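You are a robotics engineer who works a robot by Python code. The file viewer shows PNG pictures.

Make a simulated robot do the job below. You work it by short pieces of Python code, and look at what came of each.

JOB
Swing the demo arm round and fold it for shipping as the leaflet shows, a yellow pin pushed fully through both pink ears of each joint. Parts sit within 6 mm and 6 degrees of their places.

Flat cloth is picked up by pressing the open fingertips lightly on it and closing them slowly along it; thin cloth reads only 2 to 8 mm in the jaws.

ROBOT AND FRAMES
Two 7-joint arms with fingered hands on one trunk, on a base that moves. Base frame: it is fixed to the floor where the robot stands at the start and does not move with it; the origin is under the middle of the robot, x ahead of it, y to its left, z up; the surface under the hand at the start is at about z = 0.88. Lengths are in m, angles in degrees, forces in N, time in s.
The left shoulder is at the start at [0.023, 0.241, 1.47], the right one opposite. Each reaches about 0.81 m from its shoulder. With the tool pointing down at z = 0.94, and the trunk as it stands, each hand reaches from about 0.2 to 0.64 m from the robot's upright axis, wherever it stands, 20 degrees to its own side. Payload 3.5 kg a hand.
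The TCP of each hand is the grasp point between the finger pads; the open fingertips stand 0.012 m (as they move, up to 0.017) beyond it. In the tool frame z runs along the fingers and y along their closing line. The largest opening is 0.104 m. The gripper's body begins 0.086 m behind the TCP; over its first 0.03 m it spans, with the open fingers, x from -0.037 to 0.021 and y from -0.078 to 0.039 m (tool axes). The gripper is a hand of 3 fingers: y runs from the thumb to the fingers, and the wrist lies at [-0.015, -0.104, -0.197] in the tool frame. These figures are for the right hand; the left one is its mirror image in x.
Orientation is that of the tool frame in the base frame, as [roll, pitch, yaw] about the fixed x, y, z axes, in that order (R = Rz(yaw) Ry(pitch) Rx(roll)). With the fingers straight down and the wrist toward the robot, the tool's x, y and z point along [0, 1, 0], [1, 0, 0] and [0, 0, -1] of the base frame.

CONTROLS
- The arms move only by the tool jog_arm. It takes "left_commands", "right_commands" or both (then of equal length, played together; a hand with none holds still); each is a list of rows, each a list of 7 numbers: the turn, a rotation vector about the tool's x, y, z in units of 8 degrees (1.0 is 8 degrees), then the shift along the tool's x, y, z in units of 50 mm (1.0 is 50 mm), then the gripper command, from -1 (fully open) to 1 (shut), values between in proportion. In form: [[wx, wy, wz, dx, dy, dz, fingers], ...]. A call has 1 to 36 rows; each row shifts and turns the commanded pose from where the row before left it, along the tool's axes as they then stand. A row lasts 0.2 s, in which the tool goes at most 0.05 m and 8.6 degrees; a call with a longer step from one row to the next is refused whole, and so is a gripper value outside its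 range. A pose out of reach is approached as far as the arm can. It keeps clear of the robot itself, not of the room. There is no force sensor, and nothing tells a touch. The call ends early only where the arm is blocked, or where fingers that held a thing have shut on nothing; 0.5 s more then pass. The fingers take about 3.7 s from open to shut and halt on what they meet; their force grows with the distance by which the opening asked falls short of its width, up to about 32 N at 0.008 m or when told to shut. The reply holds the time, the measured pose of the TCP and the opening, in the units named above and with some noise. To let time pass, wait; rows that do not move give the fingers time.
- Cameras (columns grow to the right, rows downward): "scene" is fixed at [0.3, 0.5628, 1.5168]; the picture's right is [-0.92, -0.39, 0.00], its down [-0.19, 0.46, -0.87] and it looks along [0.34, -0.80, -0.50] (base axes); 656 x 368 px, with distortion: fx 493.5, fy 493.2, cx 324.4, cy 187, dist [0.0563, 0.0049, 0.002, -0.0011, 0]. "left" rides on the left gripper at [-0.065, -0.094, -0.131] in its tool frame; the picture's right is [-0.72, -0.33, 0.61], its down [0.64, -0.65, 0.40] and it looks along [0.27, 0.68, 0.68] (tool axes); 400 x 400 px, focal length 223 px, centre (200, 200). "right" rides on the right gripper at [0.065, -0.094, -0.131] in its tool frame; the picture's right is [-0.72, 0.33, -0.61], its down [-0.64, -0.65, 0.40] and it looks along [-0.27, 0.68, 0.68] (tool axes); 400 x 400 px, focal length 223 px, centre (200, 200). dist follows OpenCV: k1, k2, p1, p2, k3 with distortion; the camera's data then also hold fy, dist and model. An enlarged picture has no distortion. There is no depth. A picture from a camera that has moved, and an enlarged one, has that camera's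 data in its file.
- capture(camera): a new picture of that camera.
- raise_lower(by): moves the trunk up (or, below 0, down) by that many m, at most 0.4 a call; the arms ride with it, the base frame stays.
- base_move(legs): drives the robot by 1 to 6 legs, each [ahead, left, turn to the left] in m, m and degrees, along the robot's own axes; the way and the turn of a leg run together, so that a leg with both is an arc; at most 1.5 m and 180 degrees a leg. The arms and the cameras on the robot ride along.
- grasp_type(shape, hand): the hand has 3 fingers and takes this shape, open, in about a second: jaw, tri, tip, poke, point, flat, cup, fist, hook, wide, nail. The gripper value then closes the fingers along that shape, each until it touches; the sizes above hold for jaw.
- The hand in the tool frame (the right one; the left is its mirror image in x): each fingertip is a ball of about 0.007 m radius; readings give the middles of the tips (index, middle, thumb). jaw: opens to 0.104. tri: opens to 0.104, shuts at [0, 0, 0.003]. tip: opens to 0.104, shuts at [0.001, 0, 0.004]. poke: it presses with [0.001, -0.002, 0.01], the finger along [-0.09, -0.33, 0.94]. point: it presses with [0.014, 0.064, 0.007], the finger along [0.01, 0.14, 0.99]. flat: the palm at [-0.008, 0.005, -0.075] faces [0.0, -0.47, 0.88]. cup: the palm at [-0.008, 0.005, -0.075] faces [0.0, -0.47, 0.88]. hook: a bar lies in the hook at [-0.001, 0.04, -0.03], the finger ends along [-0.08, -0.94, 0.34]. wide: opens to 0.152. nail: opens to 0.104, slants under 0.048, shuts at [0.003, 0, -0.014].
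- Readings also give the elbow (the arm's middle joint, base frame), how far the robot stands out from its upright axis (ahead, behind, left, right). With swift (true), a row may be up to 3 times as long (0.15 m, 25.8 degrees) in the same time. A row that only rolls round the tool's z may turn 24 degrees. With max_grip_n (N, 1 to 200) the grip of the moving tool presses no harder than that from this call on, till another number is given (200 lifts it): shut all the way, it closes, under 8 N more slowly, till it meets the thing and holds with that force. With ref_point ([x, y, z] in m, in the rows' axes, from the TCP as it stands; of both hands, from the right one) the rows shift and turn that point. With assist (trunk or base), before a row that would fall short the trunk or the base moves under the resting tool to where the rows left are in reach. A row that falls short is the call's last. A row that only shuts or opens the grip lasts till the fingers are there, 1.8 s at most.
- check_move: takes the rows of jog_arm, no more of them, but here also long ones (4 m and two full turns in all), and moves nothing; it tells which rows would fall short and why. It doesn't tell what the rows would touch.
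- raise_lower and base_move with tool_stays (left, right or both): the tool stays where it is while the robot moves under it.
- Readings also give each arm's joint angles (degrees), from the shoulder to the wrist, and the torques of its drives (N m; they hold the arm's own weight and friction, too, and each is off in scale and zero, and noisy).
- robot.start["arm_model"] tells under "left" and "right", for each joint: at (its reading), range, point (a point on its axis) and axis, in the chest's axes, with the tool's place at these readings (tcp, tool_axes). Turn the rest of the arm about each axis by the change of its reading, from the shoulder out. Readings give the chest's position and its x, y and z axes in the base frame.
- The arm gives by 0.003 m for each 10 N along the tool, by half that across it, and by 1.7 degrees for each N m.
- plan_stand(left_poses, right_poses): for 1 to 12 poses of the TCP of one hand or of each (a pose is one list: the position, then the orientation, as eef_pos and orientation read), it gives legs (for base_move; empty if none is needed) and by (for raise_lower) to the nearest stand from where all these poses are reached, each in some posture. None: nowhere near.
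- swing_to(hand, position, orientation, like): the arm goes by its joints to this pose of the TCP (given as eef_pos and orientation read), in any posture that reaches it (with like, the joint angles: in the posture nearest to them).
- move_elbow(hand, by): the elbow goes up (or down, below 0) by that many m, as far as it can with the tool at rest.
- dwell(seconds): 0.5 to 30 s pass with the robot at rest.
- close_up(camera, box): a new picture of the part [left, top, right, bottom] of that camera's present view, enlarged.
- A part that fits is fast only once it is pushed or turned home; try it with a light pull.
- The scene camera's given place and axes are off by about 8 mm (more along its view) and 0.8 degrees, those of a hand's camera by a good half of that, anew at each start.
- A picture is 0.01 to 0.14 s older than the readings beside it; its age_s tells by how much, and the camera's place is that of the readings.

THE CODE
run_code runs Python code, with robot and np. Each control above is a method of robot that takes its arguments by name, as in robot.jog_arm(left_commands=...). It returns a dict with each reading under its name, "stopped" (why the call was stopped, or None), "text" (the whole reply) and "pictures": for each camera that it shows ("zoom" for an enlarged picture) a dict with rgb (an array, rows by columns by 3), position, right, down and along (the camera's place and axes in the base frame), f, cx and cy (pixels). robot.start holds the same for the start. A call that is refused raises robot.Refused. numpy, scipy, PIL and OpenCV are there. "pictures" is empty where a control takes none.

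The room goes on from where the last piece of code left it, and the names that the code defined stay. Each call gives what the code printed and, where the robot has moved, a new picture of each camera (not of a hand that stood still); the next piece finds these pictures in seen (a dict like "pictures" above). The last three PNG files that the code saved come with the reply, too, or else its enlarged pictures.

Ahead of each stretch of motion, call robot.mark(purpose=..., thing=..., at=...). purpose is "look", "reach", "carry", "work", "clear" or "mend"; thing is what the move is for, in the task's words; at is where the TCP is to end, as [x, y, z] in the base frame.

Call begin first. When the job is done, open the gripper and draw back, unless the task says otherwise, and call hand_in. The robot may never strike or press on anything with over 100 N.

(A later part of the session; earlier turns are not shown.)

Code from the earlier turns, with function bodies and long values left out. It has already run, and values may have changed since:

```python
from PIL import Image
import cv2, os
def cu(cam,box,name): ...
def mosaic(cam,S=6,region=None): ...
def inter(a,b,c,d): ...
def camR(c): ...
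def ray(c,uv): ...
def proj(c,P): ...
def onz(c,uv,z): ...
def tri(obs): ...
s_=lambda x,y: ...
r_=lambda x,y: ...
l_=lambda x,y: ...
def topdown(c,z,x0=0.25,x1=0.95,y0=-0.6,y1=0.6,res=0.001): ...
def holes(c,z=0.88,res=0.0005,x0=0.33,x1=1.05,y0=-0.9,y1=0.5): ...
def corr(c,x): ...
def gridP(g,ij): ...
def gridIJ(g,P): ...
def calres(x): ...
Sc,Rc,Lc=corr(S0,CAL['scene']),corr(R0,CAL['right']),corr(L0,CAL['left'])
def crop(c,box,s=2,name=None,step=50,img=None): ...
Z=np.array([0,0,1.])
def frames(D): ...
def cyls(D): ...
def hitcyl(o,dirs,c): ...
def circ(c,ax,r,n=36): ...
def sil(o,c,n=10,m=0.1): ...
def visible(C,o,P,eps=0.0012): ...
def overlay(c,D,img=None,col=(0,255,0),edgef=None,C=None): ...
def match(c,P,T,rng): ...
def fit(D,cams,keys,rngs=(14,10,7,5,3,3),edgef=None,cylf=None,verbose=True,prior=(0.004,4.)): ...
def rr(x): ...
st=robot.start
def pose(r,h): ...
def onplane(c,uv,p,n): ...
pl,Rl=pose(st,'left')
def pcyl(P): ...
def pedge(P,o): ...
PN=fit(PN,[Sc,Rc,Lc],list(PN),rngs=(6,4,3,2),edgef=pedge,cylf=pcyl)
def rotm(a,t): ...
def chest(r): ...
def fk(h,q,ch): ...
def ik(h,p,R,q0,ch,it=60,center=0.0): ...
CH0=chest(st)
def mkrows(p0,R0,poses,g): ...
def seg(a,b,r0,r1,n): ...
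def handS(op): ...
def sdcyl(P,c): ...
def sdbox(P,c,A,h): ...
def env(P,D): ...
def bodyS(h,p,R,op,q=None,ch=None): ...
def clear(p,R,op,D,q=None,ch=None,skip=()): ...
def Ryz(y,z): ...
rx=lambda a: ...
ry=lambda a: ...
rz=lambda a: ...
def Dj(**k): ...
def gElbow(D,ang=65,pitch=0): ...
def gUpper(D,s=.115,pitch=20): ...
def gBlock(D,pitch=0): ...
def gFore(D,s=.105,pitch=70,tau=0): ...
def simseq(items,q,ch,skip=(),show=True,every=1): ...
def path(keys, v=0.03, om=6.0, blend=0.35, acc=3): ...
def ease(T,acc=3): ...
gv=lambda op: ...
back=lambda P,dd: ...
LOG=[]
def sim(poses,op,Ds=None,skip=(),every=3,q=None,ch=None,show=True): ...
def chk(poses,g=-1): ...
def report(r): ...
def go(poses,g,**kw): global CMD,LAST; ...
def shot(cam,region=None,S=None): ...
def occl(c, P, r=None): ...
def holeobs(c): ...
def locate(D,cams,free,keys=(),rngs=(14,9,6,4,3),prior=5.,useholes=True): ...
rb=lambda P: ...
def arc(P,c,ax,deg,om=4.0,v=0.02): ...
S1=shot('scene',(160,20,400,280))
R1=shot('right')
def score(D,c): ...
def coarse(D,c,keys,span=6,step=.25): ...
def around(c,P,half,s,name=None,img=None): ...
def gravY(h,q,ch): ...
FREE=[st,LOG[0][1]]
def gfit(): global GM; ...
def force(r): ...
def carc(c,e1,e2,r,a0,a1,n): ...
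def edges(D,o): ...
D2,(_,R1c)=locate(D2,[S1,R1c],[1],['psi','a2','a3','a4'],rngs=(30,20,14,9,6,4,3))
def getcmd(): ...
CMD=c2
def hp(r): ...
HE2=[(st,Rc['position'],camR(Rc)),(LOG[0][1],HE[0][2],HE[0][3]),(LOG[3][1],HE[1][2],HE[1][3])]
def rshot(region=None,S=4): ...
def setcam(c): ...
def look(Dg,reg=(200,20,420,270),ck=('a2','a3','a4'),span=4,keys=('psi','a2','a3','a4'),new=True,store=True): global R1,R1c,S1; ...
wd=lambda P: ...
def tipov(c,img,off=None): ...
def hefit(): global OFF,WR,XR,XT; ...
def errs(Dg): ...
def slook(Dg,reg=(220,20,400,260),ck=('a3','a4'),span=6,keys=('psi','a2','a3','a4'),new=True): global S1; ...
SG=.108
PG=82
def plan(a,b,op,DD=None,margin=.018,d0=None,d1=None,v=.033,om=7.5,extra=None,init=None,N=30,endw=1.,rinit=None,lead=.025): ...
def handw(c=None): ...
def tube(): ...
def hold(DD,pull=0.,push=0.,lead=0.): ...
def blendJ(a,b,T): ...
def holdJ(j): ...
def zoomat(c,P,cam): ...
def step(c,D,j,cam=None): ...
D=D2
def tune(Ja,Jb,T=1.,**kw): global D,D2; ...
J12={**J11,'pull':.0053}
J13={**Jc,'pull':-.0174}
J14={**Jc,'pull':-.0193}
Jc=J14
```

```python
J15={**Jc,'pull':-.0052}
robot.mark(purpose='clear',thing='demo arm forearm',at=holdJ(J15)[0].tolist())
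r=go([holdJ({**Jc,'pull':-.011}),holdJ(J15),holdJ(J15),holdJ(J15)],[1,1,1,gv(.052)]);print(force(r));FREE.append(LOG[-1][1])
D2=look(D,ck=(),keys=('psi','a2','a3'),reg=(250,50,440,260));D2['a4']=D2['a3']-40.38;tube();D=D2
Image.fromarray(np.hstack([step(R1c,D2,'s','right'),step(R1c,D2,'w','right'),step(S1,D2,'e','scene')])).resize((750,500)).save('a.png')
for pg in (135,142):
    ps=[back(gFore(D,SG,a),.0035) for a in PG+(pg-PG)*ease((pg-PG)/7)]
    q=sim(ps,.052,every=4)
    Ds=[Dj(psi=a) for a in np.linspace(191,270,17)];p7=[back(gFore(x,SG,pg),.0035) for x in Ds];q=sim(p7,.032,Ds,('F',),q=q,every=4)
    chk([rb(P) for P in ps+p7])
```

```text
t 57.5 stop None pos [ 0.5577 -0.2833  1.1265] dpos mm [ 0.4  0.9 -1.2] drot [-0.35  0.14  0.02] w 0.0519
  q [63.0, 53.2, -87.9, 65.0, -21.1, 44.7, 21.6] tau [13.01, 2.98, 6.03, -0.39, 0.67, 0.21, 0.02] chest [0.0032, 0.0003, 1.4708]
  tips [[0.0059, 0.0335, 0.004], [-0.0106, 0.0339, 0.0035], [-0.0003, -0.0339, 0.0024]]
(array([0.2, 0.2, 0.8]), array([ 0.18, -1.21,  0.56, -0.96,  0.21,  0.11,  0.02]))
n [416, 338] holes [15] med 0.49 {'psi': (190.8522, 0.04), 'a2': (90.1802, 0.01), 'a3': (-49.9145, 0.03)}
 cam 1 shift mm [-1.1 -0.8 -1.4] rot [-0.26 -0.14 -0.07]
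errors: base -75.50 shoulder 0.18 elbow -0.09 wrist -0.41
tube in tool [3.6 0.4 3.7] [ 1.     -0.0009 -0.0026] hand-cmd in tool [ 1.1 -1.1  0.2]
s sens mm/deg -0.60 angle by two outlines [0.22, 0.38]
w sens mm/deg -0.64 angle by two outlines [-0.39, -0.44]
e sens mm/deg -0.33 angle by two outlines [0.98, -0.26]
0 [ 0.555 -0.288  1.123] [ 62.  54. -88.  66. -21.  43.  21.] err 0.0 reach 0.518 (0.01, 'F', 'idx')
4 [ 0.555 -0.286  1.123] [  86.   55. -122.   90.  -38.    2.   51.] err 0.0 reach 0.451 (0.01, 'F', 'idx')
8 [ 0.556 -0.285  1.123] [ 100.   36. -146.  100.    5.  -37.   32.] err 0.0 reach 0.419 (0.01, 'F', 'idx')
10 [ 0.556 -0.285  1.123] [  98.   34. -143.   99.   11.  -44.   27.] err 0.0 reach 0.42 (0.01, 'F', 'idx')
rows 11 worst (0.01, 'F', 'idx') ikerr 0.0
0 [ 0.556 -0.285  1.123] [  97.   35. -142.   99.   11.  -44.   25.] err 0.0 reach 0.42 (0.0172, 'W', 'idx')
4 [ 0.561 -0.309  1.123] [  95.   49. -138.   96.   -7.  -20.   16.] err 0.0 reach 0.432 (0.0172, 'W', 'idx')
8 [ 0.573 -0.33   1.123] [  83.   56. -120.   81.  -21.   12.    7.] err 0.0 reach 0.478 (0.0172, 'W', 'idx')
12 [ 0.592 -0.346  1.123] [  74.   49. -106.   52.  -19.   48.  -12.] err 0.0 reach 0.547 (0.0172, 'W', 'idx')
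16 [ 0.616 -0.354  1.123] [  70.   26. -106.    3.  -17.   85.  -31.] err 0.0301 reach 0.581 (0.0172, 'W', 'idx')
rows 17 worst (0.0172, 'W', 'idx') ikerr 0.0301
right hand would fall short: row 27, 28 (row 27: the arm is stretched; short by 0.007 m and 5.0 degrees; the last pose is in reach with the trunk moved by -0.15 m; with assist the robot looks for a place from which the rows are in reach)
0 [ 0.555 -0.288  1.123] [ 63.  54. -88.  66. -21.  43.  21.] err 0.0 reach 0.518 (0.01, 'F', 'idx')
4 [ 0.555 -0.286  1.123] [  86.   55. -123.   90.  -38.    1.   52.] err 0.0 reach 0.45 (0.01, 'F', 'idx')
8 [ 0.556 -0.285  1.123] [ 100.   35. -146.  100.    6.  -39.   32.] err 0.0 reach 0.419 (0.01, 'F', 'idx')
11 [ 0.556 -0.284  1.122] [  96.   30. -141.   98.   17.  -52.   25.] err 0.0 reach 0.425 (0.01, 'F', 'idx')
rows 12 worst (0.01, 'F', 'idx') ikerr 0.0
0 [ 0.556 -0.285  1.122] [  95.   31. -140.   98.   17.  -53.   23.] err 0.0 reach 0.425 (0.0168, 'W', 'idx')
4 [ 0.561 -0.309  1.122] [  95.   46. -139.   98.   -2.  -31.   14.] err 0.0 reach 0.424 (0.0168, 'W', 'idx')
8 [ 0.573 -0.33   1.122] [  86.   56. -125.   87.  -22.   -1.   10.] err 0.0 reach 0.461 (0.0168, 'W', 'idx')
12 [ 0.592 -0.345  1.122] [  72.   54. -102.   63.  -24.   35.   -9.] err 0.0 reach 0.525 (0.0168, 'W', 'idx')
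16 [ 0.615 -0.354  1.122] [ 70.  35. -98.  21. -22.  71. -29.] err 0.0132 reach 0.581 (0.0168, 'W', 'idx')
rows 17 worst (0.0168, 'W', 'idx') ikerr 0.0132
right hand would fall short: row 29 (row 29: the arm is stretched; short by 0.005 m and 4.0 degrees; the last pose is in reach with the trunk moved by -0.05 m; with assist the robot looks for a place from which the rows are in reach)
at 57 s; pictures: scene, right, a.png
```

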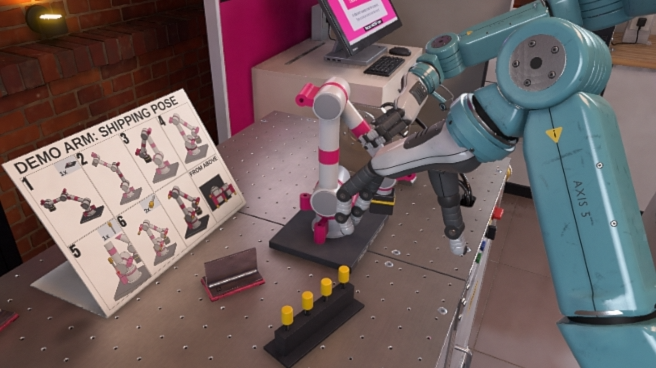

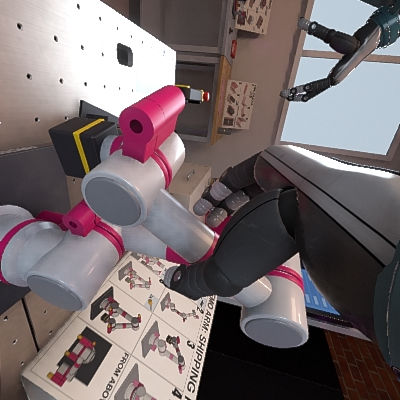

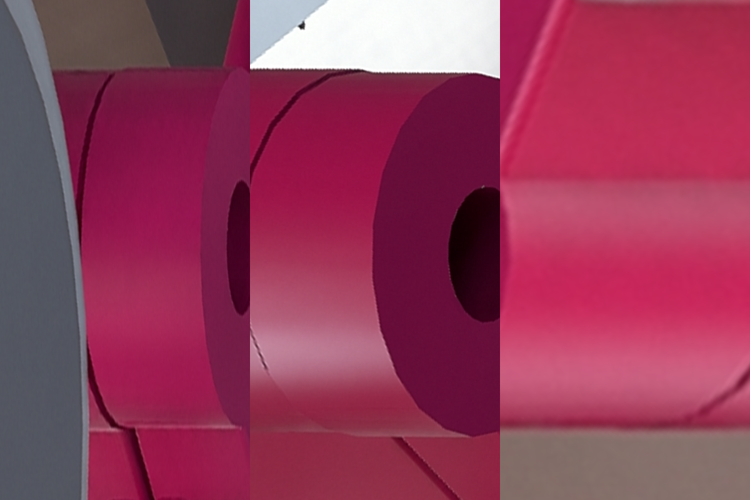

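```python
for pg in (152,157):
    ps=[back(gFore(D,.106,a),.0035) for a in PG+(pg-PG)*ease((pg-PG)/6.5)]
    q=sim(ps,.052,every=4,skip=('F',))
    Ds=[Dj(psi=a) for a in np.linspace(191,269,17)];p7=[back(gFore(x,.106,pg),.0035) for x in Ds];q=sim(p7,.032,Ds,('F',),q=q,every=4)
    chk([rb(P) for P in ps+p7])
print(hefit())
for r_,cp,cR in HE2:
    c_=[c for c,x in LOG if x['time_s']==r_['time_s']]
    if c_: print(r_['time_s'],((cp-cR@XR.T@XT-c_[0][0])*1000).round(1),((cp-cR@XR.T@XT-np.array(r_['right_eef_pos']))*1000).round(1))
```

```text
0 [ 0.557 -0.287  1.125] [ 63.  54. -88.  66. -21.  43.  22.] err 0.0 reach 0.518 (0.0264, 'W', 'idx')
4 [ 0.557 -0.286  1.125] [  85.   56. -120.   89.  -39.    3.   51.] err 0.0 reach 0.453 (0.0233, 'W', 'idx')
8 [ 0.557 -0.285  1.124] [ 101.   36. -146.   99.    4.  -36.   32.] err 0.0 reach 0.419 (0.0197, 'W', 'idx')
12 [ 0.557 -0.284  1.124] [  94.   25. -140.   94.   24.  -61.   23.] err 0.0 reach 0.439 (0.0097, 'U', 'mid')
13 [ 0.557 -0.284  1.124] [  93.   24. -139.   93.   25.  -63.   22.] err 0.0 reach 0.442 (0.009, 'U', 'mid')
rows 14 worst (0.009, 'U', 'mid') ikerr 0.0
0 [ 0.557 -0.284  1.124] [  92.   25. -138.   93.   24.  -63.   21.] err 0.0 reach 0.442 (0.0135, 'U', 'mid')
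4 [ 0.562 -0.307  1.124] [  93.   39. -139.   99.    3.  -47.   14.] err 0.0 reach 0.422 (0.0135, 'U', 'mid')
8 [ 0.574 -0.328  1.124] [  90.   51. -133.   93.  -19.  -20.   11.] err 0.0 reach 0.442 (0.0135, 'U', 'mid')
12 [ 0.592 -0.343  1.124] [ 65.  58. -94.  75. -39.  17.   2.] err 0.0 reach 0.494 (0.0135, 'U', 'mid')
16 [ 0.614 -0.352  1.124] [ 62.  44. -81.  40. -34.  56. -24.] err 0.0 reach 0.565 (0.0135, 'U', 'mid')
rows 17 worst (0.0135, 'U', 'mid') ikerr 0.0
every row is in reach
0 [ 0.557 -0.287  1.125] [ 63.  54. -88.  66. -21.  43.  22.] err 0.0 reach 0.518 (0.0264, 'W', 'idx')
4 [ 0.557 -0.286  1.125] [  84.   56. -119.   89.  -39.    4.   50.] err 0.0 reach 0.454 (0.0234, 'W', 'idx')
8 [ 0.557 -0.285  1.124] [ 101.   37. -146.   99.    3.  -35.   33.] err 0.0 reach 0.419 (0.0199, 'W', 'idx')
12 [ 0.557 -0.284  1.124] [  94.   23. -140.   93.   25.  -63.   23.] err 0.0 reach 0.442 (0.009, 'U', 'mid')
14 [ 0.558 -0.284  1.123] [  91.   21. -137.   89.   28.  -68.   20.] err 0.0 reach 0.453 (0.0062, 'U', 'mid')
rows 15 worst (0.0062, 'U', 'mid') ikerr 0.0
0 [ 0.558 -0.284  1.123] [  90.   22. -136.   89.   27.  -68.   20.] err 0.0 reach 0.453 (0.0102, 'U', 'mid')
4 [ 0.562 -0.307  1.123] [  92.   36. -139.   98.    6.  -53.   15.] err 0.0 reach 0.425 (0.0102, 'U', 'mid')
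8 [ 0.574 -0.328  1.123] [  90.   49. -136.   94.  -17.  -29.   12.] err 0.0 reach 0.437 (0.0102, 'U', 'mid')
12 [ 0.592 -0.343  1.123] [ 63.  58. -93.  79. -50.   9.  12.] err 0.0001 reach 0.483 (0.0102, 'U', 'mid')
16 [ 0.614 -0.351  1.123] [ 55.  47. -70.  49. -42.  48. -20.] err 0.0 reach 0.552 (0.0102, 'U', 'mid')
rows 17 worst (0.0102, 'U', 'mid') ikerr 0.0001
every row is in reach
XT [ 0.0657 -0.1    -0.1365] OFF [ 0.6765 -2.9595 -1.1739] WR [ 0.1078 -0.0961 -0.2106]
[[ 0.5 -1.5  1.4  0.4  1.  -0.9]
 [-0.3 -0.4 -0.8 -1.6 -0.4  0.3]
 [ 1.5  0.6  1.   0.8 -0.   1. ]
 [ 1.  -0.7  1.3 -0.2  0.1  0.8]
 [-0.4  1.2 -0.  -0.2 -0.3  0.3]
 [-0.8  0.9 -0.2 -0.3 -0.7  0.1]
 [-0.9  1.9  0.3 -0.6 -1.   1.3]
 [-0.3 -1.  -2.  -0.9 -0.2 -0.2]
 [-1.9 -0.1 -0.1 -0.1  0.2  1.2]
 [ 1.1  0.3  1.3  0.8  0.1 -0.1]
 [ 1.3 -0.3  0.6 -0.1 -0.7 -1.2]
 [-0.5  0.4  1.2  0.5  1.5 -1.5]
 [ 0.2  0.6  0.7  1.2  0.8 -0.5]]
3.1 [ 0.8 -2.8 -0.3] [ 0.3 -4.1 -0.7]
11.7 [2.  2.3 1.5] [-0.3 -4.6 -2.6]
15.0 [-0.  -2.7  3. ] [-0.1 -3.6 -1.3]
31.6 [ 0.4 -3.8 -1.5] [-0.6 -4.2 -2.8]
34.3 [ 1.1 -3.4 -1.3] [ 0.8 -4.4 -1.7]
36.0 [ 2.  -6.9  0.2] [-1.4 -4.7 -1.5]
39.2 [ 0.9 -0.2  1.9] [ 0.6 -3.8 -0.4]
40.2 [ 0.6 -0.2  1.9] [-0.7 -3.6 -0.4]
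42.5 [ 3.1 -1.5 -0.7] [ 1.2 -4.5 -1.7]
45.5 [-0.1  1.3 -0.9] [ 0.5 -3.4 -0.5]
46.5 [-2.9 -3.5 -5.3] [ 0.3 -4.  -1.1]
57.5 [ 1.2 -3.7 -1.3] [ 0.8 -4.6 -0.1]
at 57 s; pictures: scene
```

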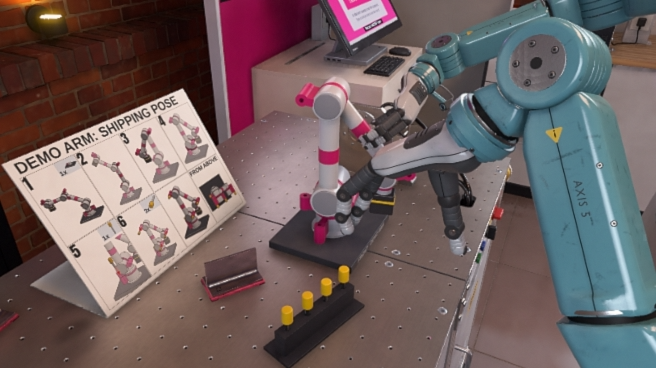

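```python
OL=np.array([.0007,-.0037,-.0013]);SG=.109
rb=lambda P:(P[0]-OL,P[1]);wd=lambda P:(P[0]+OL,P[1])
e=ease(70/6.5)
ps=[back(gFore(D,.1035+(SG-.1035)*s,PG+70*s),.0035) for s in e];PG=152
q=sim(ps,.052,show=False)
robot.mark(purpose='reach',thing='demo arm forearm',at=rb(ps[-1])[0].tolist())
r=go([rb(P) for P in ps],[gv(.052)]*(len(ps)-2)+[gv(.046)]*2);FREE.append(LOG[-1][1])
D2=look(D,ck=(),keys=('psi','a2','a3'),reg=(250,50,440,260));D2['a4']=D2['a3']-40.38;tube();D=D2
crop(R1,(0,200,1400,1600),.8,'b.png',100,overlay(R1c,D2))
```

```text
rows 14 worst (0.01, 'F', 'idx') ikerr 0.0
t 60.7 stop None pos [ 0.5538 -0.2813  1.123 ] dpos mm [-1.  -0.9  0.5] drot [-0.06  0.31 -0.05] w 0.0451
  q [88.9, 27.3, -132.1, 93.1, 22.7, -65.9, 16.4] tau [14.18, -0.2, 5.01, -1.33, -0.61, -0.43, 0.03] chest [0.0024, -0.0006, 1.4708]
  tips [[0.0058, 0.0285, 0.0034], [-0.0111, 0.0306, 0.0039], [0.0, -0.0312, 0.0033]]
n [420, 257] holes [25] med 0.51 {'psi': (190.6824, 0.04), 'a2': (90.141, 0.01), 'a3': (-49.8441, 0.04)}
 cam 1 shift mm [1.5 0.5 0.3] rot [ 0.11 -0.03  0.06]
errors: base -75.67 shoulder 0.14 elbow 0.01 wrist -0.45
tube in tool [ 0.1 -0.3  3.5] [1.     0.0014 0.0019] hand-cmd in tool [ 0.1 -0.1  0.4]
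at 61 s; pictures: scene, right, b.png
```

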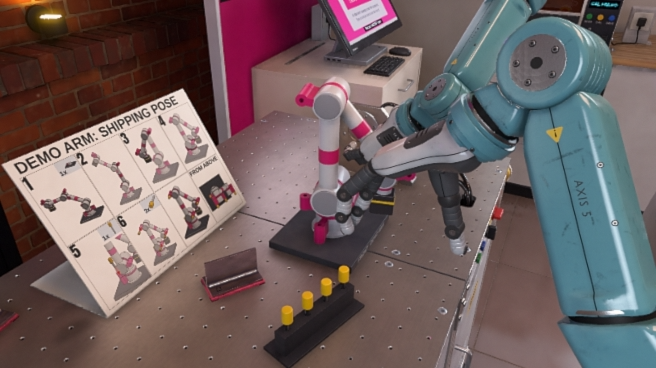

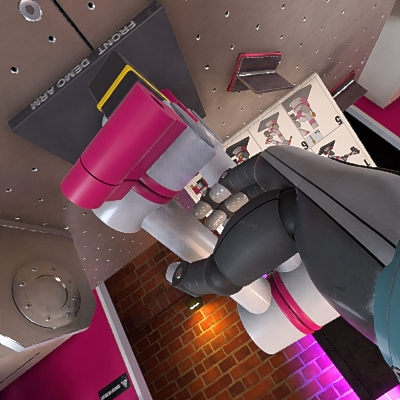

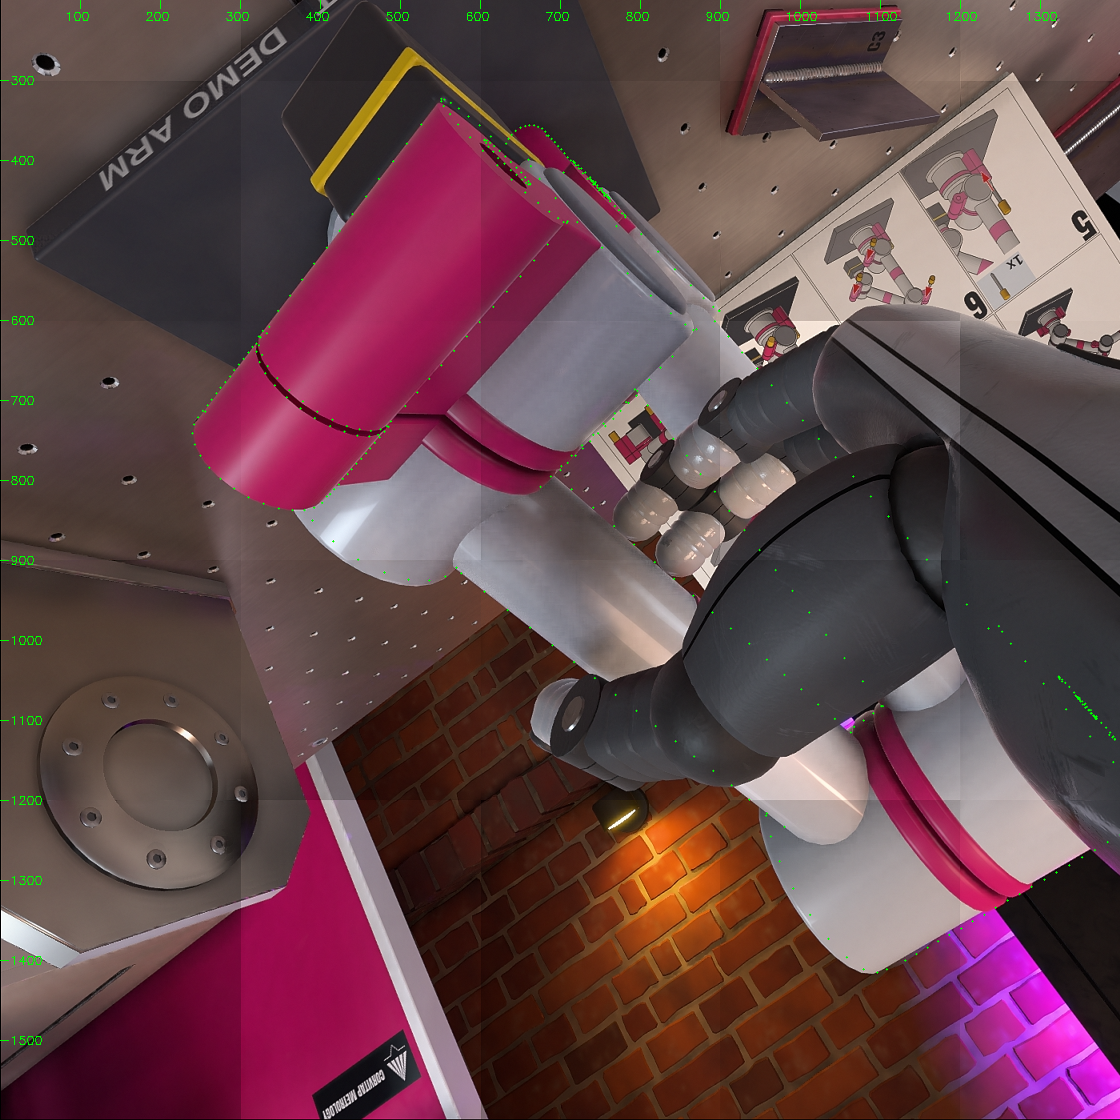

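```python
K0=dict(psi=190.8,a2=90.16,a3=-49.88,pull=0.,push=0.,lead=0.)
K1={**K0,'psi':263.,'lead':.003}
js=blendJ({**K0,'lead':.003},K1,72/5.5);ps=[holdJ(j) for j in js]
r=go([CMD],1,max_grip_n=14)
robot.mark(purpose='work',thing='demo arm (swing round)',at=holdJ({**K1,'psi':266.3})[0].tolist())
r=go(ps,1);print(force(r))
def lookb(Dg,span=6):
    global D2
    D2=look(Dg,ck=('psi',),span=span,keys=('psi','a2','a3'),reg=(250,50,440,260));D2['a4']=D2['a3']-40.4;tube()
    Image.fromarray(np.hstack([step(S1,D2,'b','scene'),step(S1,D2,'e','scene'),step(R1c,D2,'w','right')])).resize((750,500)).save('b.png')
lookb(Dj(psi=262))
crop(S1,(1600,350,2500,1550),1.1,'a.png',100,overlay(S1,D2))
```

```text
t 62.2 stop None pos [ 0.5543 -0.2813  1.1226] dpos mm [-0.5 -0.9  0.1] drot [-0.06  0.31 -0.05] w 0.0274
  q [88.9, 27.3, -132.1, 93.0, 22.7, -65.9, 16.5] tau [14.61, -0.85, 5.17, -1.4, -0.58, -0.45, -0.04] chest [0.0028, -0.0006, 1.4708]
  tips [[0.0063, 0.0207, 0.0037], [-0.0111, 0.0197, 0.004], [-0.0002, -0.0216, 0.003]]
t 65.7 stop None pos [ 0.6063 -0.3482  1.1225] dpos mm [-2.4  0.4 -0.1] drot [-0.06  0.2   0.33] w 0.0258
  q [68.2, 50.1, -98.0, 54.2, -19.8, 40.5, -23.3] tau [15.28, 1.64, 6.26, -1.91, 0.63, -0.63, -0.1] chest [0.0025, 0.0007, 1.4731]
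  tips [[0.0064, 0.019, 0.003], [-0.0111, 0.0197, 0.004], [-0.0002, -0.0216, 0.003]]
(array([ 5.8,  0.3, -0.4]), array([ 1.71, -1.9 ,  1.39, -1.63,  0.24, -0.67, -0.1 ]))
n [414] holes [] med 0.8 {'psi': (264.1569, 0.06), 'a2': (90.1885, 0.03), 'a3': (-50.5328, 0.03)}
n [369, 257] holes [30] med 0.63 {'psi': (263.7596, 0.04), 'a2': (90.1297, 0.02), 'a3': (-50.4193, 0.03)}
 cam 1 shift mm [ 0.8 -0.6 -1.4] rot [-0.12  0.14  0.14]
errors: base -2.59 shoulder 0.13 elbow -0.55 wrist 0.20
tube in tool [ 0.8 -0.2  3.7] [0.9999 0.0066 0.0128] hand-cmd in tool [-0.1  1.5 -1.7]
b sens mm/deg -0.94 angle by two outlines [-0.79, -0.64]
e sens mm/deg 0.80 angle by two outlines [-0.34, -0.51]
w sens mm/deg -0.67 angle by two outlines [-0.37, -0.41]
at 66 s; pictures: scene, right, b.png, a.png
```

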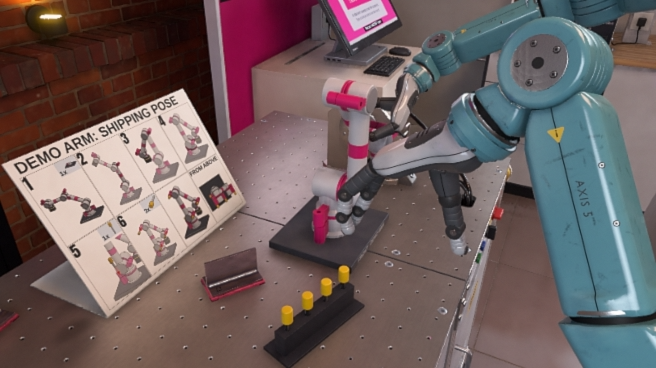

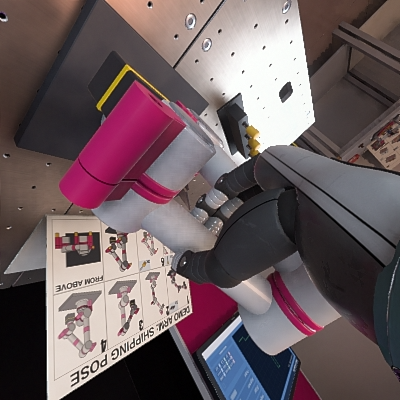

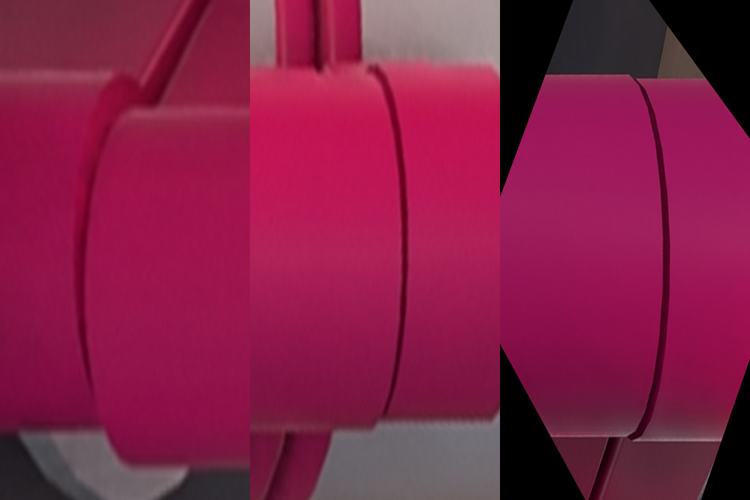

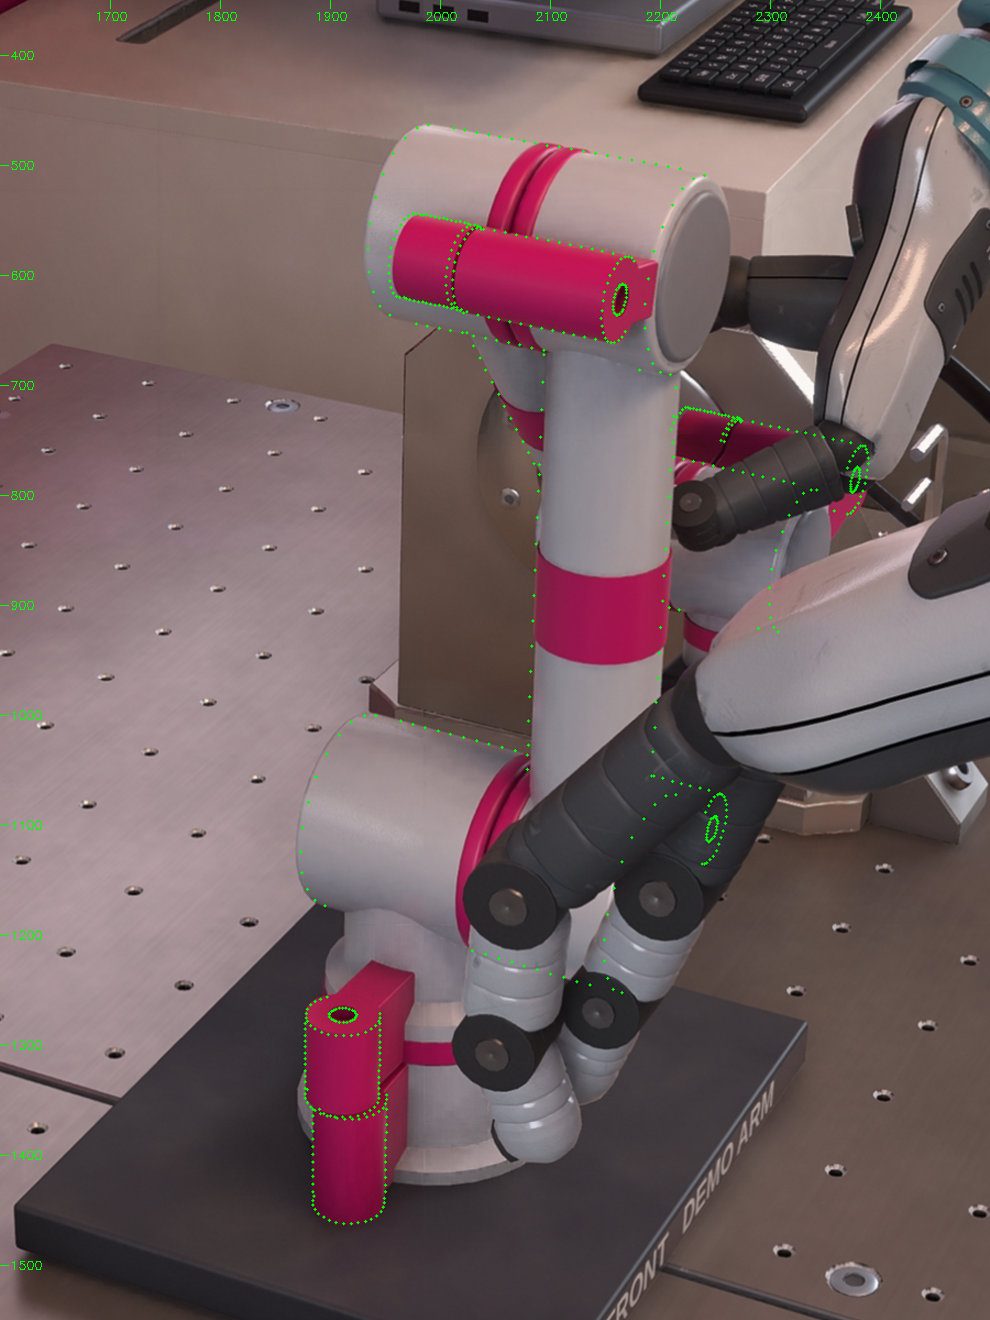

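```python
D=D2
K2={**K1,'psi':265.35,'push':-.0015}
r=go([holdJ(j) for j in blendJ(K1,K2,1.)],1);print(force(r))
lookb(Dj(psi=266.2),2)
```

```text
t 66.5 stop None pos [ 0.6085 -0.3475  1.1213] dpos mm [-2.9  2.9 -2.2] drot [-0.24  0.47  0.18] w 0.0257
  q [68.2, 48.1, -97.5, 49.3, -19.8, 45.3, -24.8] tau [15.83, 2.98, 6.86, -2.58, 0.91, -0.99, -0.11] chest [0.0028, 0.0007, 1.473]
  tips [[0.0058, 0.0202, 0.004], [-0.0111, 0.0197, 0.004], [0.0004, -0.0211, 0.0027]]
(array([ 6.1, -1.3,  1.3]), array([ 1.95, -0.52,  2.22, -2.2 ,  0.49, -1.05, -0.11]))
n [419] holes [] med 0.83 {'psi': (266.6835, 0.06), 'a2': (90.1789, 0.03), 'a3': (-50.5701, 0.03)}
n [372, 254] holes [28] med 0.53 {'psi': (266.3424, 0.03), 'a2': (90.1486, 0.02), 'a3': (-50.4942, 0.03)}
 cam 1 shift mm [ 0.7 -0.8 -2.1] rot [-0.09  0.12  0.19]
errors: base -0.01 shoulder 0.15 elbow -0.64 wrist -0.33
tube in tool [0.6 0.  3.9] [0.9998 0.004  0.0193] hand-cmd in tool [ 0.1  2.5 -0.9]
b sens mm/deg -0.94 angle by two outlines [-0.01, 0.14]
e sens mm/deg 0.80 angle by two outlines [-0.44, -0.77]
w sens mm/deg -0.67 angle by two outlines [-0.39, -0.43]
at 67 s; pictures: scene, right, b.png
```

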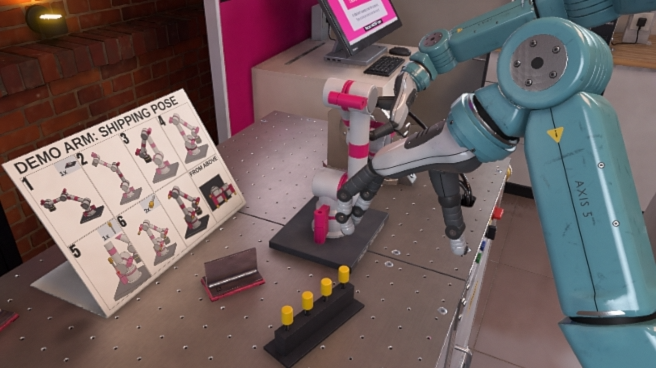

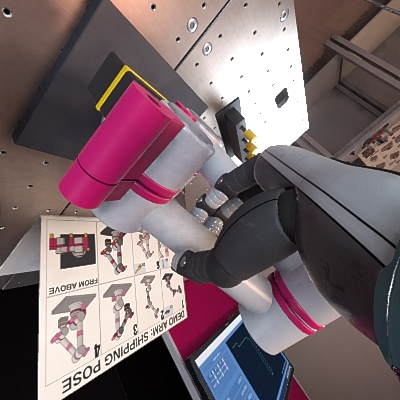

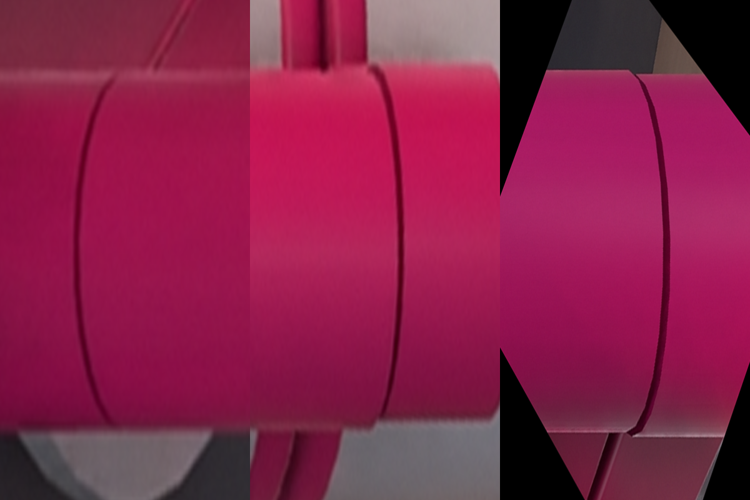

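```python
D=D2
K3={**K2,'psi':266.3,'lead':0.,'push':-.0075}
robot.mark(purpose='work',thing='demo arm elbow (line up its ears)',at=holdJ(K3)[0].tolist())
r=go([holdJ(j) for j in blendJ(K2,K3,1.3)],1,max_grip_n=18);print(force(r))
lookb(D,2)
```

```text
t 67.8 stop None pos [ 0.6084 -0.35    1.1232] dpos mm [-0.9  5.1 -4.2] drot [-0.06  0.26  0.71] w 0.0265
  q [68.1, 47.6, -97.0, 47.3, -19.8, 47.9, -26.1] tau [17.19, 6.24, 7.19, -3.57, 1.1, -0.66, -0.08] chest [0.0047, 0.0001, 1.4713]
  tips [[0.0066, 0.0208, 0.004], [-0.011, 0.021, 0.0037], [0.0007, -0.0209, 0.0029]]
(array([ 0.2, -5. ,  7. ]), array([ 3.25,  2.7 ,  2.65, -3.16,  0.66, -0.73, -0.08]))
n [424] holes [] med 0.8 {'psi': (266.7494, 0.06), 'a2': (90.1673, 0.03), 'a3': (-50.0275, 0.03)}
n [376, 260] holes [30] med 0.57 {'psi': (266.38, 0.03), 'a2': (90.1451, 0.02), 'a3': (-50.1404, 0.03)}
 cam 1 shift mm [ 0.1 -0.1 -1. ] rot [0.02 0.08 0.25]
errors: base 0.03 shoulder 0.15 elbow -0.29 wrist -0.75
tube in tool [0.6 1.1 4.2] [ 1.      0.0046 -0.0015] hand-cmd in tool [0.  5.3 3. ]
b sens mm/deg -0.94 angle by two outlines [0.03, 0.2]
e sens mm/deg 0.80 angle by two outlines [0.01, -0.24]
w sens mm/deg -0.68 angle by two outlines [-0.43, -0.46]
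at 68 s; pictures: scene, b.png
```

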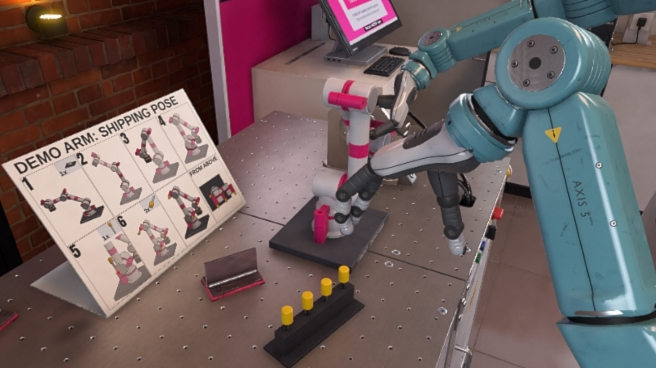

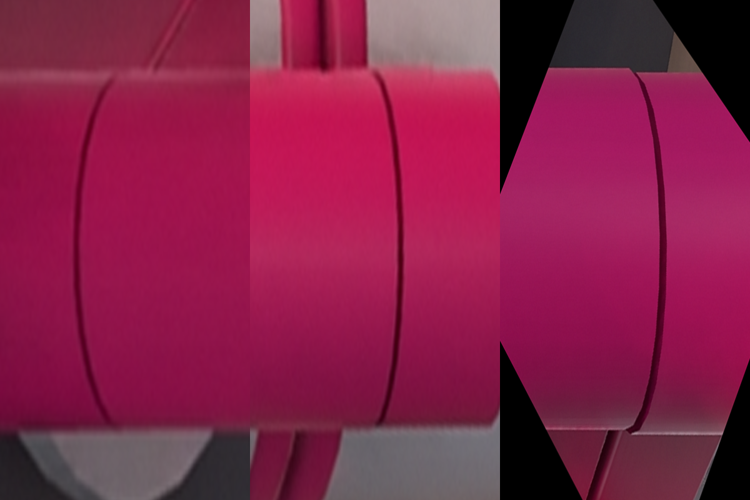

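```python
D=D2
K4={**K3,'push':0.,'lead':-.0005}
robot.mark(purpose='clear',thing='demo arm forearm',at=back(holdJ(K4),.08)[0].tolist())
r=go([holdJ(K4)]*3,[1,1,gv(.05)]);print(force(r));FREE.append(LOG[-1][1])
lookb(D,1);D=D2
u,w,d,B,S,E,W=frames(D)
RD=Ryz([1,0,0],[0,0,-1]);GP=np.array([-.0015,.0015,.0035])   # the pin's axis passes this point of the tool
HB=cyls(D)['bM'][0]
def gvert(top,yaw,tilt=0,pit=0,dep=.011):
    R=rz(yaw)@RD@rx(-pit)@ry(-tilt);return top-Z*dep-R@GP,R
def clr2(p,R,op,DD=None):
    H,nm=bodyS('right',p,R,op);o=env(H[:,:3],DD or D);ks=list(o);M=np.array([o[k] for k in ks])-H[:,3];nm=np.array(nm);out=[]
    for grp in(('mid','idx','th'),('palm',),('wrist','cam')):
        m=np.isin(nm,grp);i=np.unravel_index(M[:,m].argmin(),M[:,m].shape);out.append((round(float(M[:,m][i])*1000),ks[i[0]]))
    return out
for pit in(0,10):
  for tilt in(0,10,15,20,30):
    for yaw in(10,0,-10,-20,-30):
        cs=[clr2(*gvert(HB+Z*(.024+h),yaw,tilt,pit),.012) for h in(0,.02,.04,.07)]
        c=[min(x[i] for x in cs) for i in range(3)]
        if c[2][0]>0: print(pit,tilt,yaw,c)
```

```text
t 69.4 stop None pos [ 0.608  -0.3495  1.1225] dpos mm [-1.2 -0.2 -0.1] drot [ 0.12 -0.01  0.1 ] w 0.0489
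  q [67.7, 47.7, -96.8, 48.0, -19.6, 46.9, -26.2] tau [13.75, 2.46, 4.86, -1.34, 0.55, 0.13, -0.03] chest [0.0042, -0.0004, 1.4714]
  tips [[0.006, 0.0318, 0.004], [-0.0107, 0.0323, 0.0041], [-0.0006, -0.0328, 0.003]]
(array([0.5, 0.1, 0.2]), array([-0.15, -1.12,  0.29, -0.96,  0.11,  0.06, -0.03]))
n [426] holes [] med 0.79 {'psi': (266.7737, 0.06), 'a2': (90.1673, 0.03), 'a3': (-50.0407, 0.04)}
n [382, 258] holes [27] med 0.53 {'psi': (266.3744, 0.03), 'a2': (90.1279, 0.02), 'a3': (-50.047, 0.03)}
 cam 1 shift mm [-0.1 -0.3 -0.2] rot [0.   0.04 0.08]
errors: base 0.03 shoulder 0.13 elbow -0.17 wrist -0.49
tube in tool [ 0.5 -0.5  3.7] [ 1.     -0.0003 -0.0007] hand-cmd in tool [ 0.2 -0.1  0.3]
b sens mm/deg -0.94 angle by two outlines [-0.01, 0.21]
e sens mm/deg 0.80 angle by two outlines [-0.01, -0.24]
w sens mm/deg -0.68 angle by two outlines [-0.43, -0.45]
0 10 -30 [(-2, 'S'), (31, 'eL'), (2, 'eL')]
0 15 -20 [(4, 'bM'), (32, 'eL'), (5, 'eL')]
0 15 -30 [(0, 'S'), (37, 'eS'), (13, 'eL')]
0 20 -10 [(3, 'bM'), (33, 'eL'), (8, 'eL')]
0 20 -20 [(3, 'bM'), (40, 'eL'), (17, 'eL')]
0 20 -30 [(2, 'S'), (43, 'eS'), (24, 'eL')]
0 30 10 [(2, 'bM'), (36, 'eL'), (10, 'eL')]
0 30 0 [(2, 'bM'), (43, 'eL'), (23, 'eL')]
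0 30 -10 [(2, 'bM'), (50, 'eL'), (33, 'eL')]
0 30 -20 [(2, 'bM'), (56, 'eS'), (41, 'eL')]
0 30 -30 [(2, 'bM'), (57, 'eS'), (47, 'eL')]
10 10 -20 [(3, 'bM'), (38, 'eL'), (5, 'eL')]
10 10 -30 [(1, 'S'), (39, 'eS'), (16, 'eL')]
10 15 -10 [(3, 'bM'), (37, 'eL'), (5, 'eL')]
10 15 -20 [(3, 'bM'), (42, 'eS'), (16, 'eL')]
10 15 -30 [(3, 'S'), (43, 'eS'), (27, 'eL')]
10 20 0 [(3, 'bM'), (37, 'eL'), (5, 'eL')]
10 20 -10 [(3, 'bM'), (44, 'eL'), (16, 'eL')]
10 20 -20 [(3, 'bM'), (47, 'eS'), (28, 'eL')]
10 20 -30 [(3, 'bM'), (48, 'eS'), (38, 'eL')]
10 30 10 [(3, 'bM'), (45, 'eL'), (19, 'eL')]
10 30 0 [(3, 'bM'), (52, 'eL'), (29, 'eL')]
10 30 -10 [(3, 'bM'), (59, 'eS'), (40, 'eL')]
10 30 -20 [(3, 'bM'), (61, 'eS'), (51, 'eL')]
10 30 -30 [(3, 'bM'), (61, 'eS'), (60, 'eL')]
at 69 s; pictures: scene, right, b.png
```

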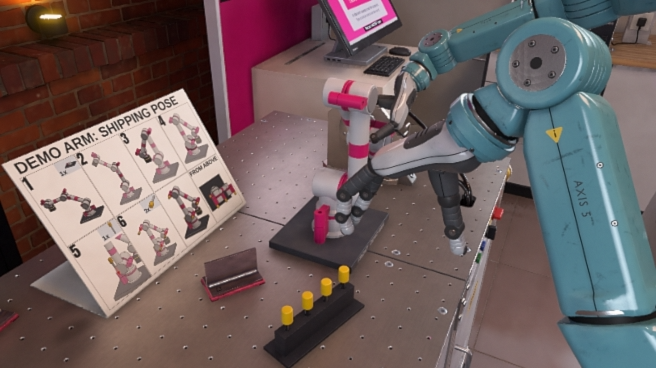

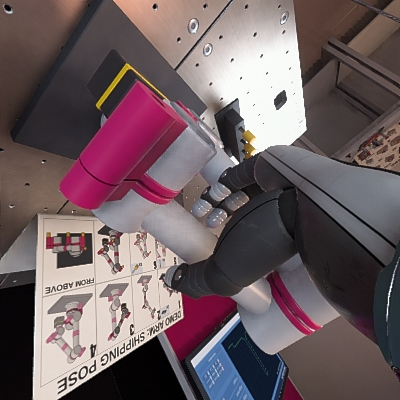

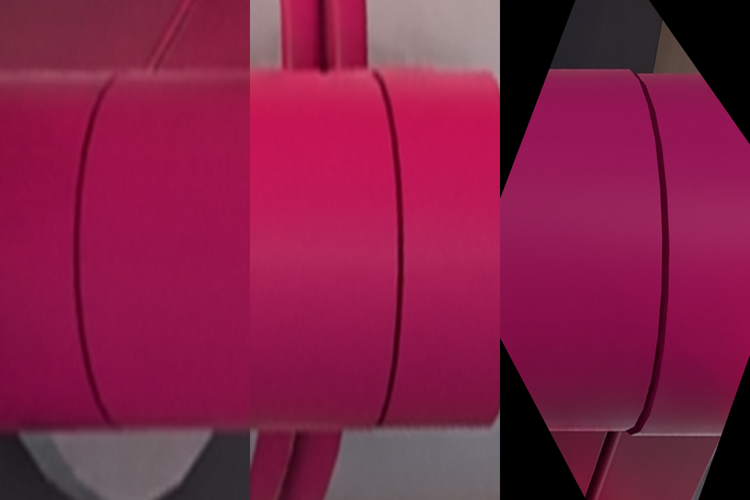

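```python
C=cyls(D);HOLE={'b':(C['bM'][0],-Z),'s':(C['sL'][1],w),'e':(C['eL'][1],w),'w':(C['wL'][1],w)};print(HOLE)
def ghor(j,gap,roll=0,dep=.011):
    R=Ryz(Z,w)@rz(roll);return HOLE[j][0]-w*(gap+.024-dep)-R@GP,R
ims=[]
for dz in(-.15,-.2):
    CH=(CH0[0]+Z*dz,CH0[1]);Lb=bodyS('left',pl+Z*dz,Rl,.104,st['left_joint angles'],CH)[0]
    im=cv2.resize(seen['scene']['rgb'],None,fx=1.5,fy=1.5)
    for s_ in Lb:
        uv=proj(Sc,s_[:3])/4;cv2.circle(im,(int(uv[0]),int(uv[1])),int(s_[3]*Sc['f']/4/((s_[:3]-Sc['position'])@Sc['along'])),(0,255,255),1)
    for k,(p,ax) in HOLE.items():
        a,b=proj(Sc,p)/4,proj(Sc,p-ax*.09)/4;cv2.line(im,tuple(map(int,a)),tuple(map(int,b)),(0,255,0),2)
    ims.append(im)
Image.fromarray(np.vstack(ims)).save('a.png')
dz=-.15;CH=(CH0[0]+Z*dz,CH0[1]);LEFT=bodyS('left',pl+Z*dz,Rl,.104,st['left_joint angles'],CH)[0]
PTOP=[np.array([PN[f'x{i}'],PN[f'y{i}'],PN['zt']]) for i in range(4)]
q0=np.array([55,15,-45,80,10,-85,35.])
def tryp(lab,P,q,op=.016,skip=()):
    q,e=ik('right',*P,q,CH,100);Pq=fk('right',q,CH)[2];print(lab,q.round(0),round(e,4),'reach',np.linalg.norm(Pq[5]-Pq[1]).round(3),'elbow',Pq[3].round(2),'wrist',Pq[5].round(2),clr2(*P,op),clear(*P,op,D,q,CH,[k for k in env(np.zeros((1,3)),D) if k not in('table',)]));return q
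tryp('pick3',gvert(PTOP[3],5,20),q0);tryp('base',gvert(HB+Z*.024,-20,20),q0)
for i,y in((2,15),(1,25),(0,40)): tryp(f'pick{i}',gvert(PTOP[i],y),q0)
for j in 'sew':
    for roll in(-90,-60,-30,0,30,60,90):
        q=q0
        for P in path([gvert(PTOP[2]+Z*.1,15),ghor(j,.075,roll)]): q,e=ik('right',*P,q,CH)
        q=tryp(f'{j} {roll} pre',ghor(j,.075,roll),q);
```

```text
{'b': (array([ 0.6312, -0.2232,  0.9692]), array([-0., -0., -1.])), 's': (array([ 0.5499, -0.3252,  1.0037]), array([ 0.998 , -0.0632,  0.    ])), 'e': (array([ 0.5561, -0.2317,  1.2116]), array([ 0.998 , -0.0632,  0.    ])), 'w': (array([ 0.5436, -0.4323,  1.0851]), array([ 0.998 , -0.0632,  0.    ]))}
pick3 [ 45.   7. -58.  82.   1. -89.  40.] 0.0 reach 0.476 elbow [ 0.25 -0.25  1.11] wrist [ 0.42 -0.03  1.15] [(-1, 'pin3'), (59, 'pin2'), (103, 'pin3')] (0.0586, 'left', 'cam')
base [ 60.   5. -47.  45.   2. -80.  43.] 0.0001 reach 0.557 elbow [ 0.29 -0.25  1.18] wrist [ 0.55 -0.13  1.18] [(4, 'bM'), (56, 'S'), (37, 'eL')] (0.0933, 'table', 'idx')
pick2 [ 43.   9. -48.  81.  17. -72.  32.] 0.0 reach 0.479 elbow [ 0.24 -0.27  1.11] wrist [ 0.44 -0.08  1.16] [(-1, 'pin2'), (70, 'pin2'), (97, 'pin3')] (0.0691, 'table', 'mid')
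pick1 [ 48.   3. -50.  70.  24. -66.  22.] 0.0002 reach 0.509 elbow [ 0.26 -0.24  1.13] wrist [ 0.47 -0.05  1.16] [(-1, 'pin1'), (70, 'pin0'), (95, 'pin2')] (0.0496, 'left', 'cam')
pick0 [ 55.  -3. -51.  52.  38. -57.   1.] 0.0 reach 0.546 elbow [ 0.28 -0.2   1.16] wrist [ 0.5  -0.03  1.16] [(-1, 'pin0'), (70, 'pin0'), (93, 'pin1')] (0.0401, 'left', 'cam')
s -90 pre [   5.   67.  -48.  100. -128.  -34.   92.] 0.0 reach 0.418 elbow [ 0.05 -0.51  1.19] wrist [ 0.26 -0.41  1.02] [(80, 'S'), (98, 'table'), (28, 'table')] (0.0282, 'table', 'cam')
s -60 pre [   3.   56.  -44.   88. -135.  -52.  118.] 0.0 reach 0.457 elbow [ 0.05 -0.48  1.14] wrist [ 0.26 -0.41  0.96] [(80, 'S'), (69, 'table'), (-14, 'table')] (-0.0143, 'table', 'cam')
s -30 pre [   1.   44.  -38.   80. -134.  -65.  139.] 0.0 reach 0.482 elbow [ 0.05 -0.44  1.09] wrist [ 0.26 -0.37  0.92] [(78, 'table'), (50, 'table'), (-27, 'table')] (-0.0267, 'table', 'cam')
s 0 pre [  -1.   32.  -31.   77. -130.  -70.  158.] 0.0 reach 0.491 elbow [ 0.04 -0.39  1.06] wrist [ 0.26 -0.32  0.9 ] [(74, 'table'), (45, 'table'), (-24, 'table')] (-0.0236, 'table', 'wrist')
s 30 pre [  -3.   22.  -26.   80. -120.  -69.  171.] 0.0 reach 0.48 elbow [ 0.03 -0.34  1.03] wrist [ 0.26 -0.27  0.91] [(79, 'table'), (45, 'table'), (-18, 'table')] (-0.0184, 'table', 'wrist')
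s 60 pre [ -4.  23. -30.  92. -94. -72. 172.] 0.0165 reach 0.445 elbow [ 0.03 -0.35  1.03] wrist [ 0.26 -0.23  0.94] [(80, 'S'), (61, 'table'), (10, 'table')] (0.0104, 'table', 'wrist')
s 90 pre [-13. -11.   2. 104. -94. -36. 172.] 0.0177 reach 0.403 elbow [-0.02 -0.18  1.02] wrist [ 0.26 -0.2   1.  ] [(80, 'S'), (88, 'table'), (59, 'table')] (0.0591, 'table', 'wrist')
e -90 pre [ 30.  78. -48. 137. -31. -22.  11.] 0.0 reach 0.268 elbow [ 0.08 -0.53  1.26] wrist [ 0.26 -0.32  1.23] [(80, 'E'), (168, 'eL'), (191, 'E')] (0.2234, 'left', 'palm')
e -60 pre [  6.  64. -29. 132. -75. -25.  62.] 0.0 reach 0.29 elbow [ 0.06 -0.51  1.18] wrist [ 0.26 -0.31  1.17] [(80, 'E'), (168, 'eL'), (191, 'E')] (0.1937, 'table', 'cam')
e -30 pre [  3.  51. -30. 127. -93. -38.  91.] 0.0 reach 0.311 elbow [ 0.06 -0.47  1.12] wrist [ 0.26 -0.28  1.13] [(81, 'eL'), (168, 'eL'), (181, 'table')] (0.1812, 'table', 'cam')
e 0 pre [  3.  37. -32. 124. -96. -49. 107.] 0.0 reach 0.325 elbow [ 0.06 -0.41  1.07] wrist [ 0.27 -0.23  1.11] [(81, 'eL'), (168, 'eL'), (174, 'table')] (0.1697, 'left', 'cam')
e 30 pre [  3.  22. -31. 123. -93. -58. 118.] 0.0 reach 0.33 elbow [ 0.06 -0.34  1.03] wrist [ 0.27 -0.17  1.11] [(80, 'E'), (167, 'E'), (181, 'table')] (0.1153, 'left', 'cam')
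e 60 pre [  3.   6. -29. 124. -87. -64. 127.] 0.0 reach 0.324 elbow [ 0.06 -0.26  1.02] wrist [ 0.27 -0.13  1.15] [(80, 'E'), (167, 'E'), (197, 'eL')] (0.1001, 'left', 'cam')
e 90 pre [  4.  -8. -25. 127. -77. -69. 132.] 0.0 reach 0.31 elbow [ 0.07 -0.19  1.03] wrist [ 0.27 -0.11  1.2 ] [(80, 'E'), (167, 'E'), (197, 'eL')] (0.0799, 'left', 'wrist')
w -90 pre [-16.  38.  25.  99. -55.  47.   8.] 0.0 reach 0.421 elbow [-0.02 -0.43  1.09] wrist [ 0.25 -0.52  1.1 ] [(71, 'posn'), (65, 'posn'), (68, 'posn')] (0.1096, 'table', 'cam')
w -60 pre [ -9.  24.  30.  91. -47.  56.  18.] 0.0 reach 0.448 elbow [ 0.   -0.38  1.05] wrist [ 0.25 -0.51  1.04] [(76, 'posn'), (65, 'posn'), (67, 'table')] (0.0671, 'table', 'cam')
w -30 pre [ -3.  10.  36.  88. -43.  59.  34.] 0.0 reach 0.459 elbow [ 0.03 -0.31  1.02] wrist [ 0.25 -0.48  1.  ] [(81, 'wL'), (76, 'posn'), (55, 'table')] (0.0547, 'table', 'cam')
w 0 pre [  1.  -4.  43.  90. -42.  53.  52.] 0.0 reach 0.452 elbow [ 0.05 -0.24  1.02] wrist [ 0.25 -0.43  0.98] [(81, 'wL'), (98, 'posn'), (48, 'table')] (0.0484, 'table', 'wrist')
w 30 pre [  3. -15.  45.  97. -41.  39.  70.] 0.0 reach 0.428 elbow [ 0.06 -0.18  1.02] wrist [ 0.26 -0.37  0.99] [(75, 'posn'), (91, 'posn'), (56, 'table')] (0.0556, 'table', 'wrist')
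w 60 pre [  2. -23.  41. 107. -43.  17.  92.] 0.0 reach 0.392 elbow [ 0.05 -0.14  1.03] wrist [ 0.26 -0.33  1.02] [(61, 'posn'), (87, 'posn'), (89, 'table')] (0.0887, 'table', 'wrist')
w 90 pre [ -3. -18.  28. 117. -40. -16. 115.] 0.0 reach 0.351 elbow [ 0.03 -0.16  1.03] wrist [ 0.26 -0.31  1.07] [(62, 'posn'), (89, 'posn'), (139, 'table')] (0.1391, 'table', 'wrist')
at 69 s; pictures: a.png
```

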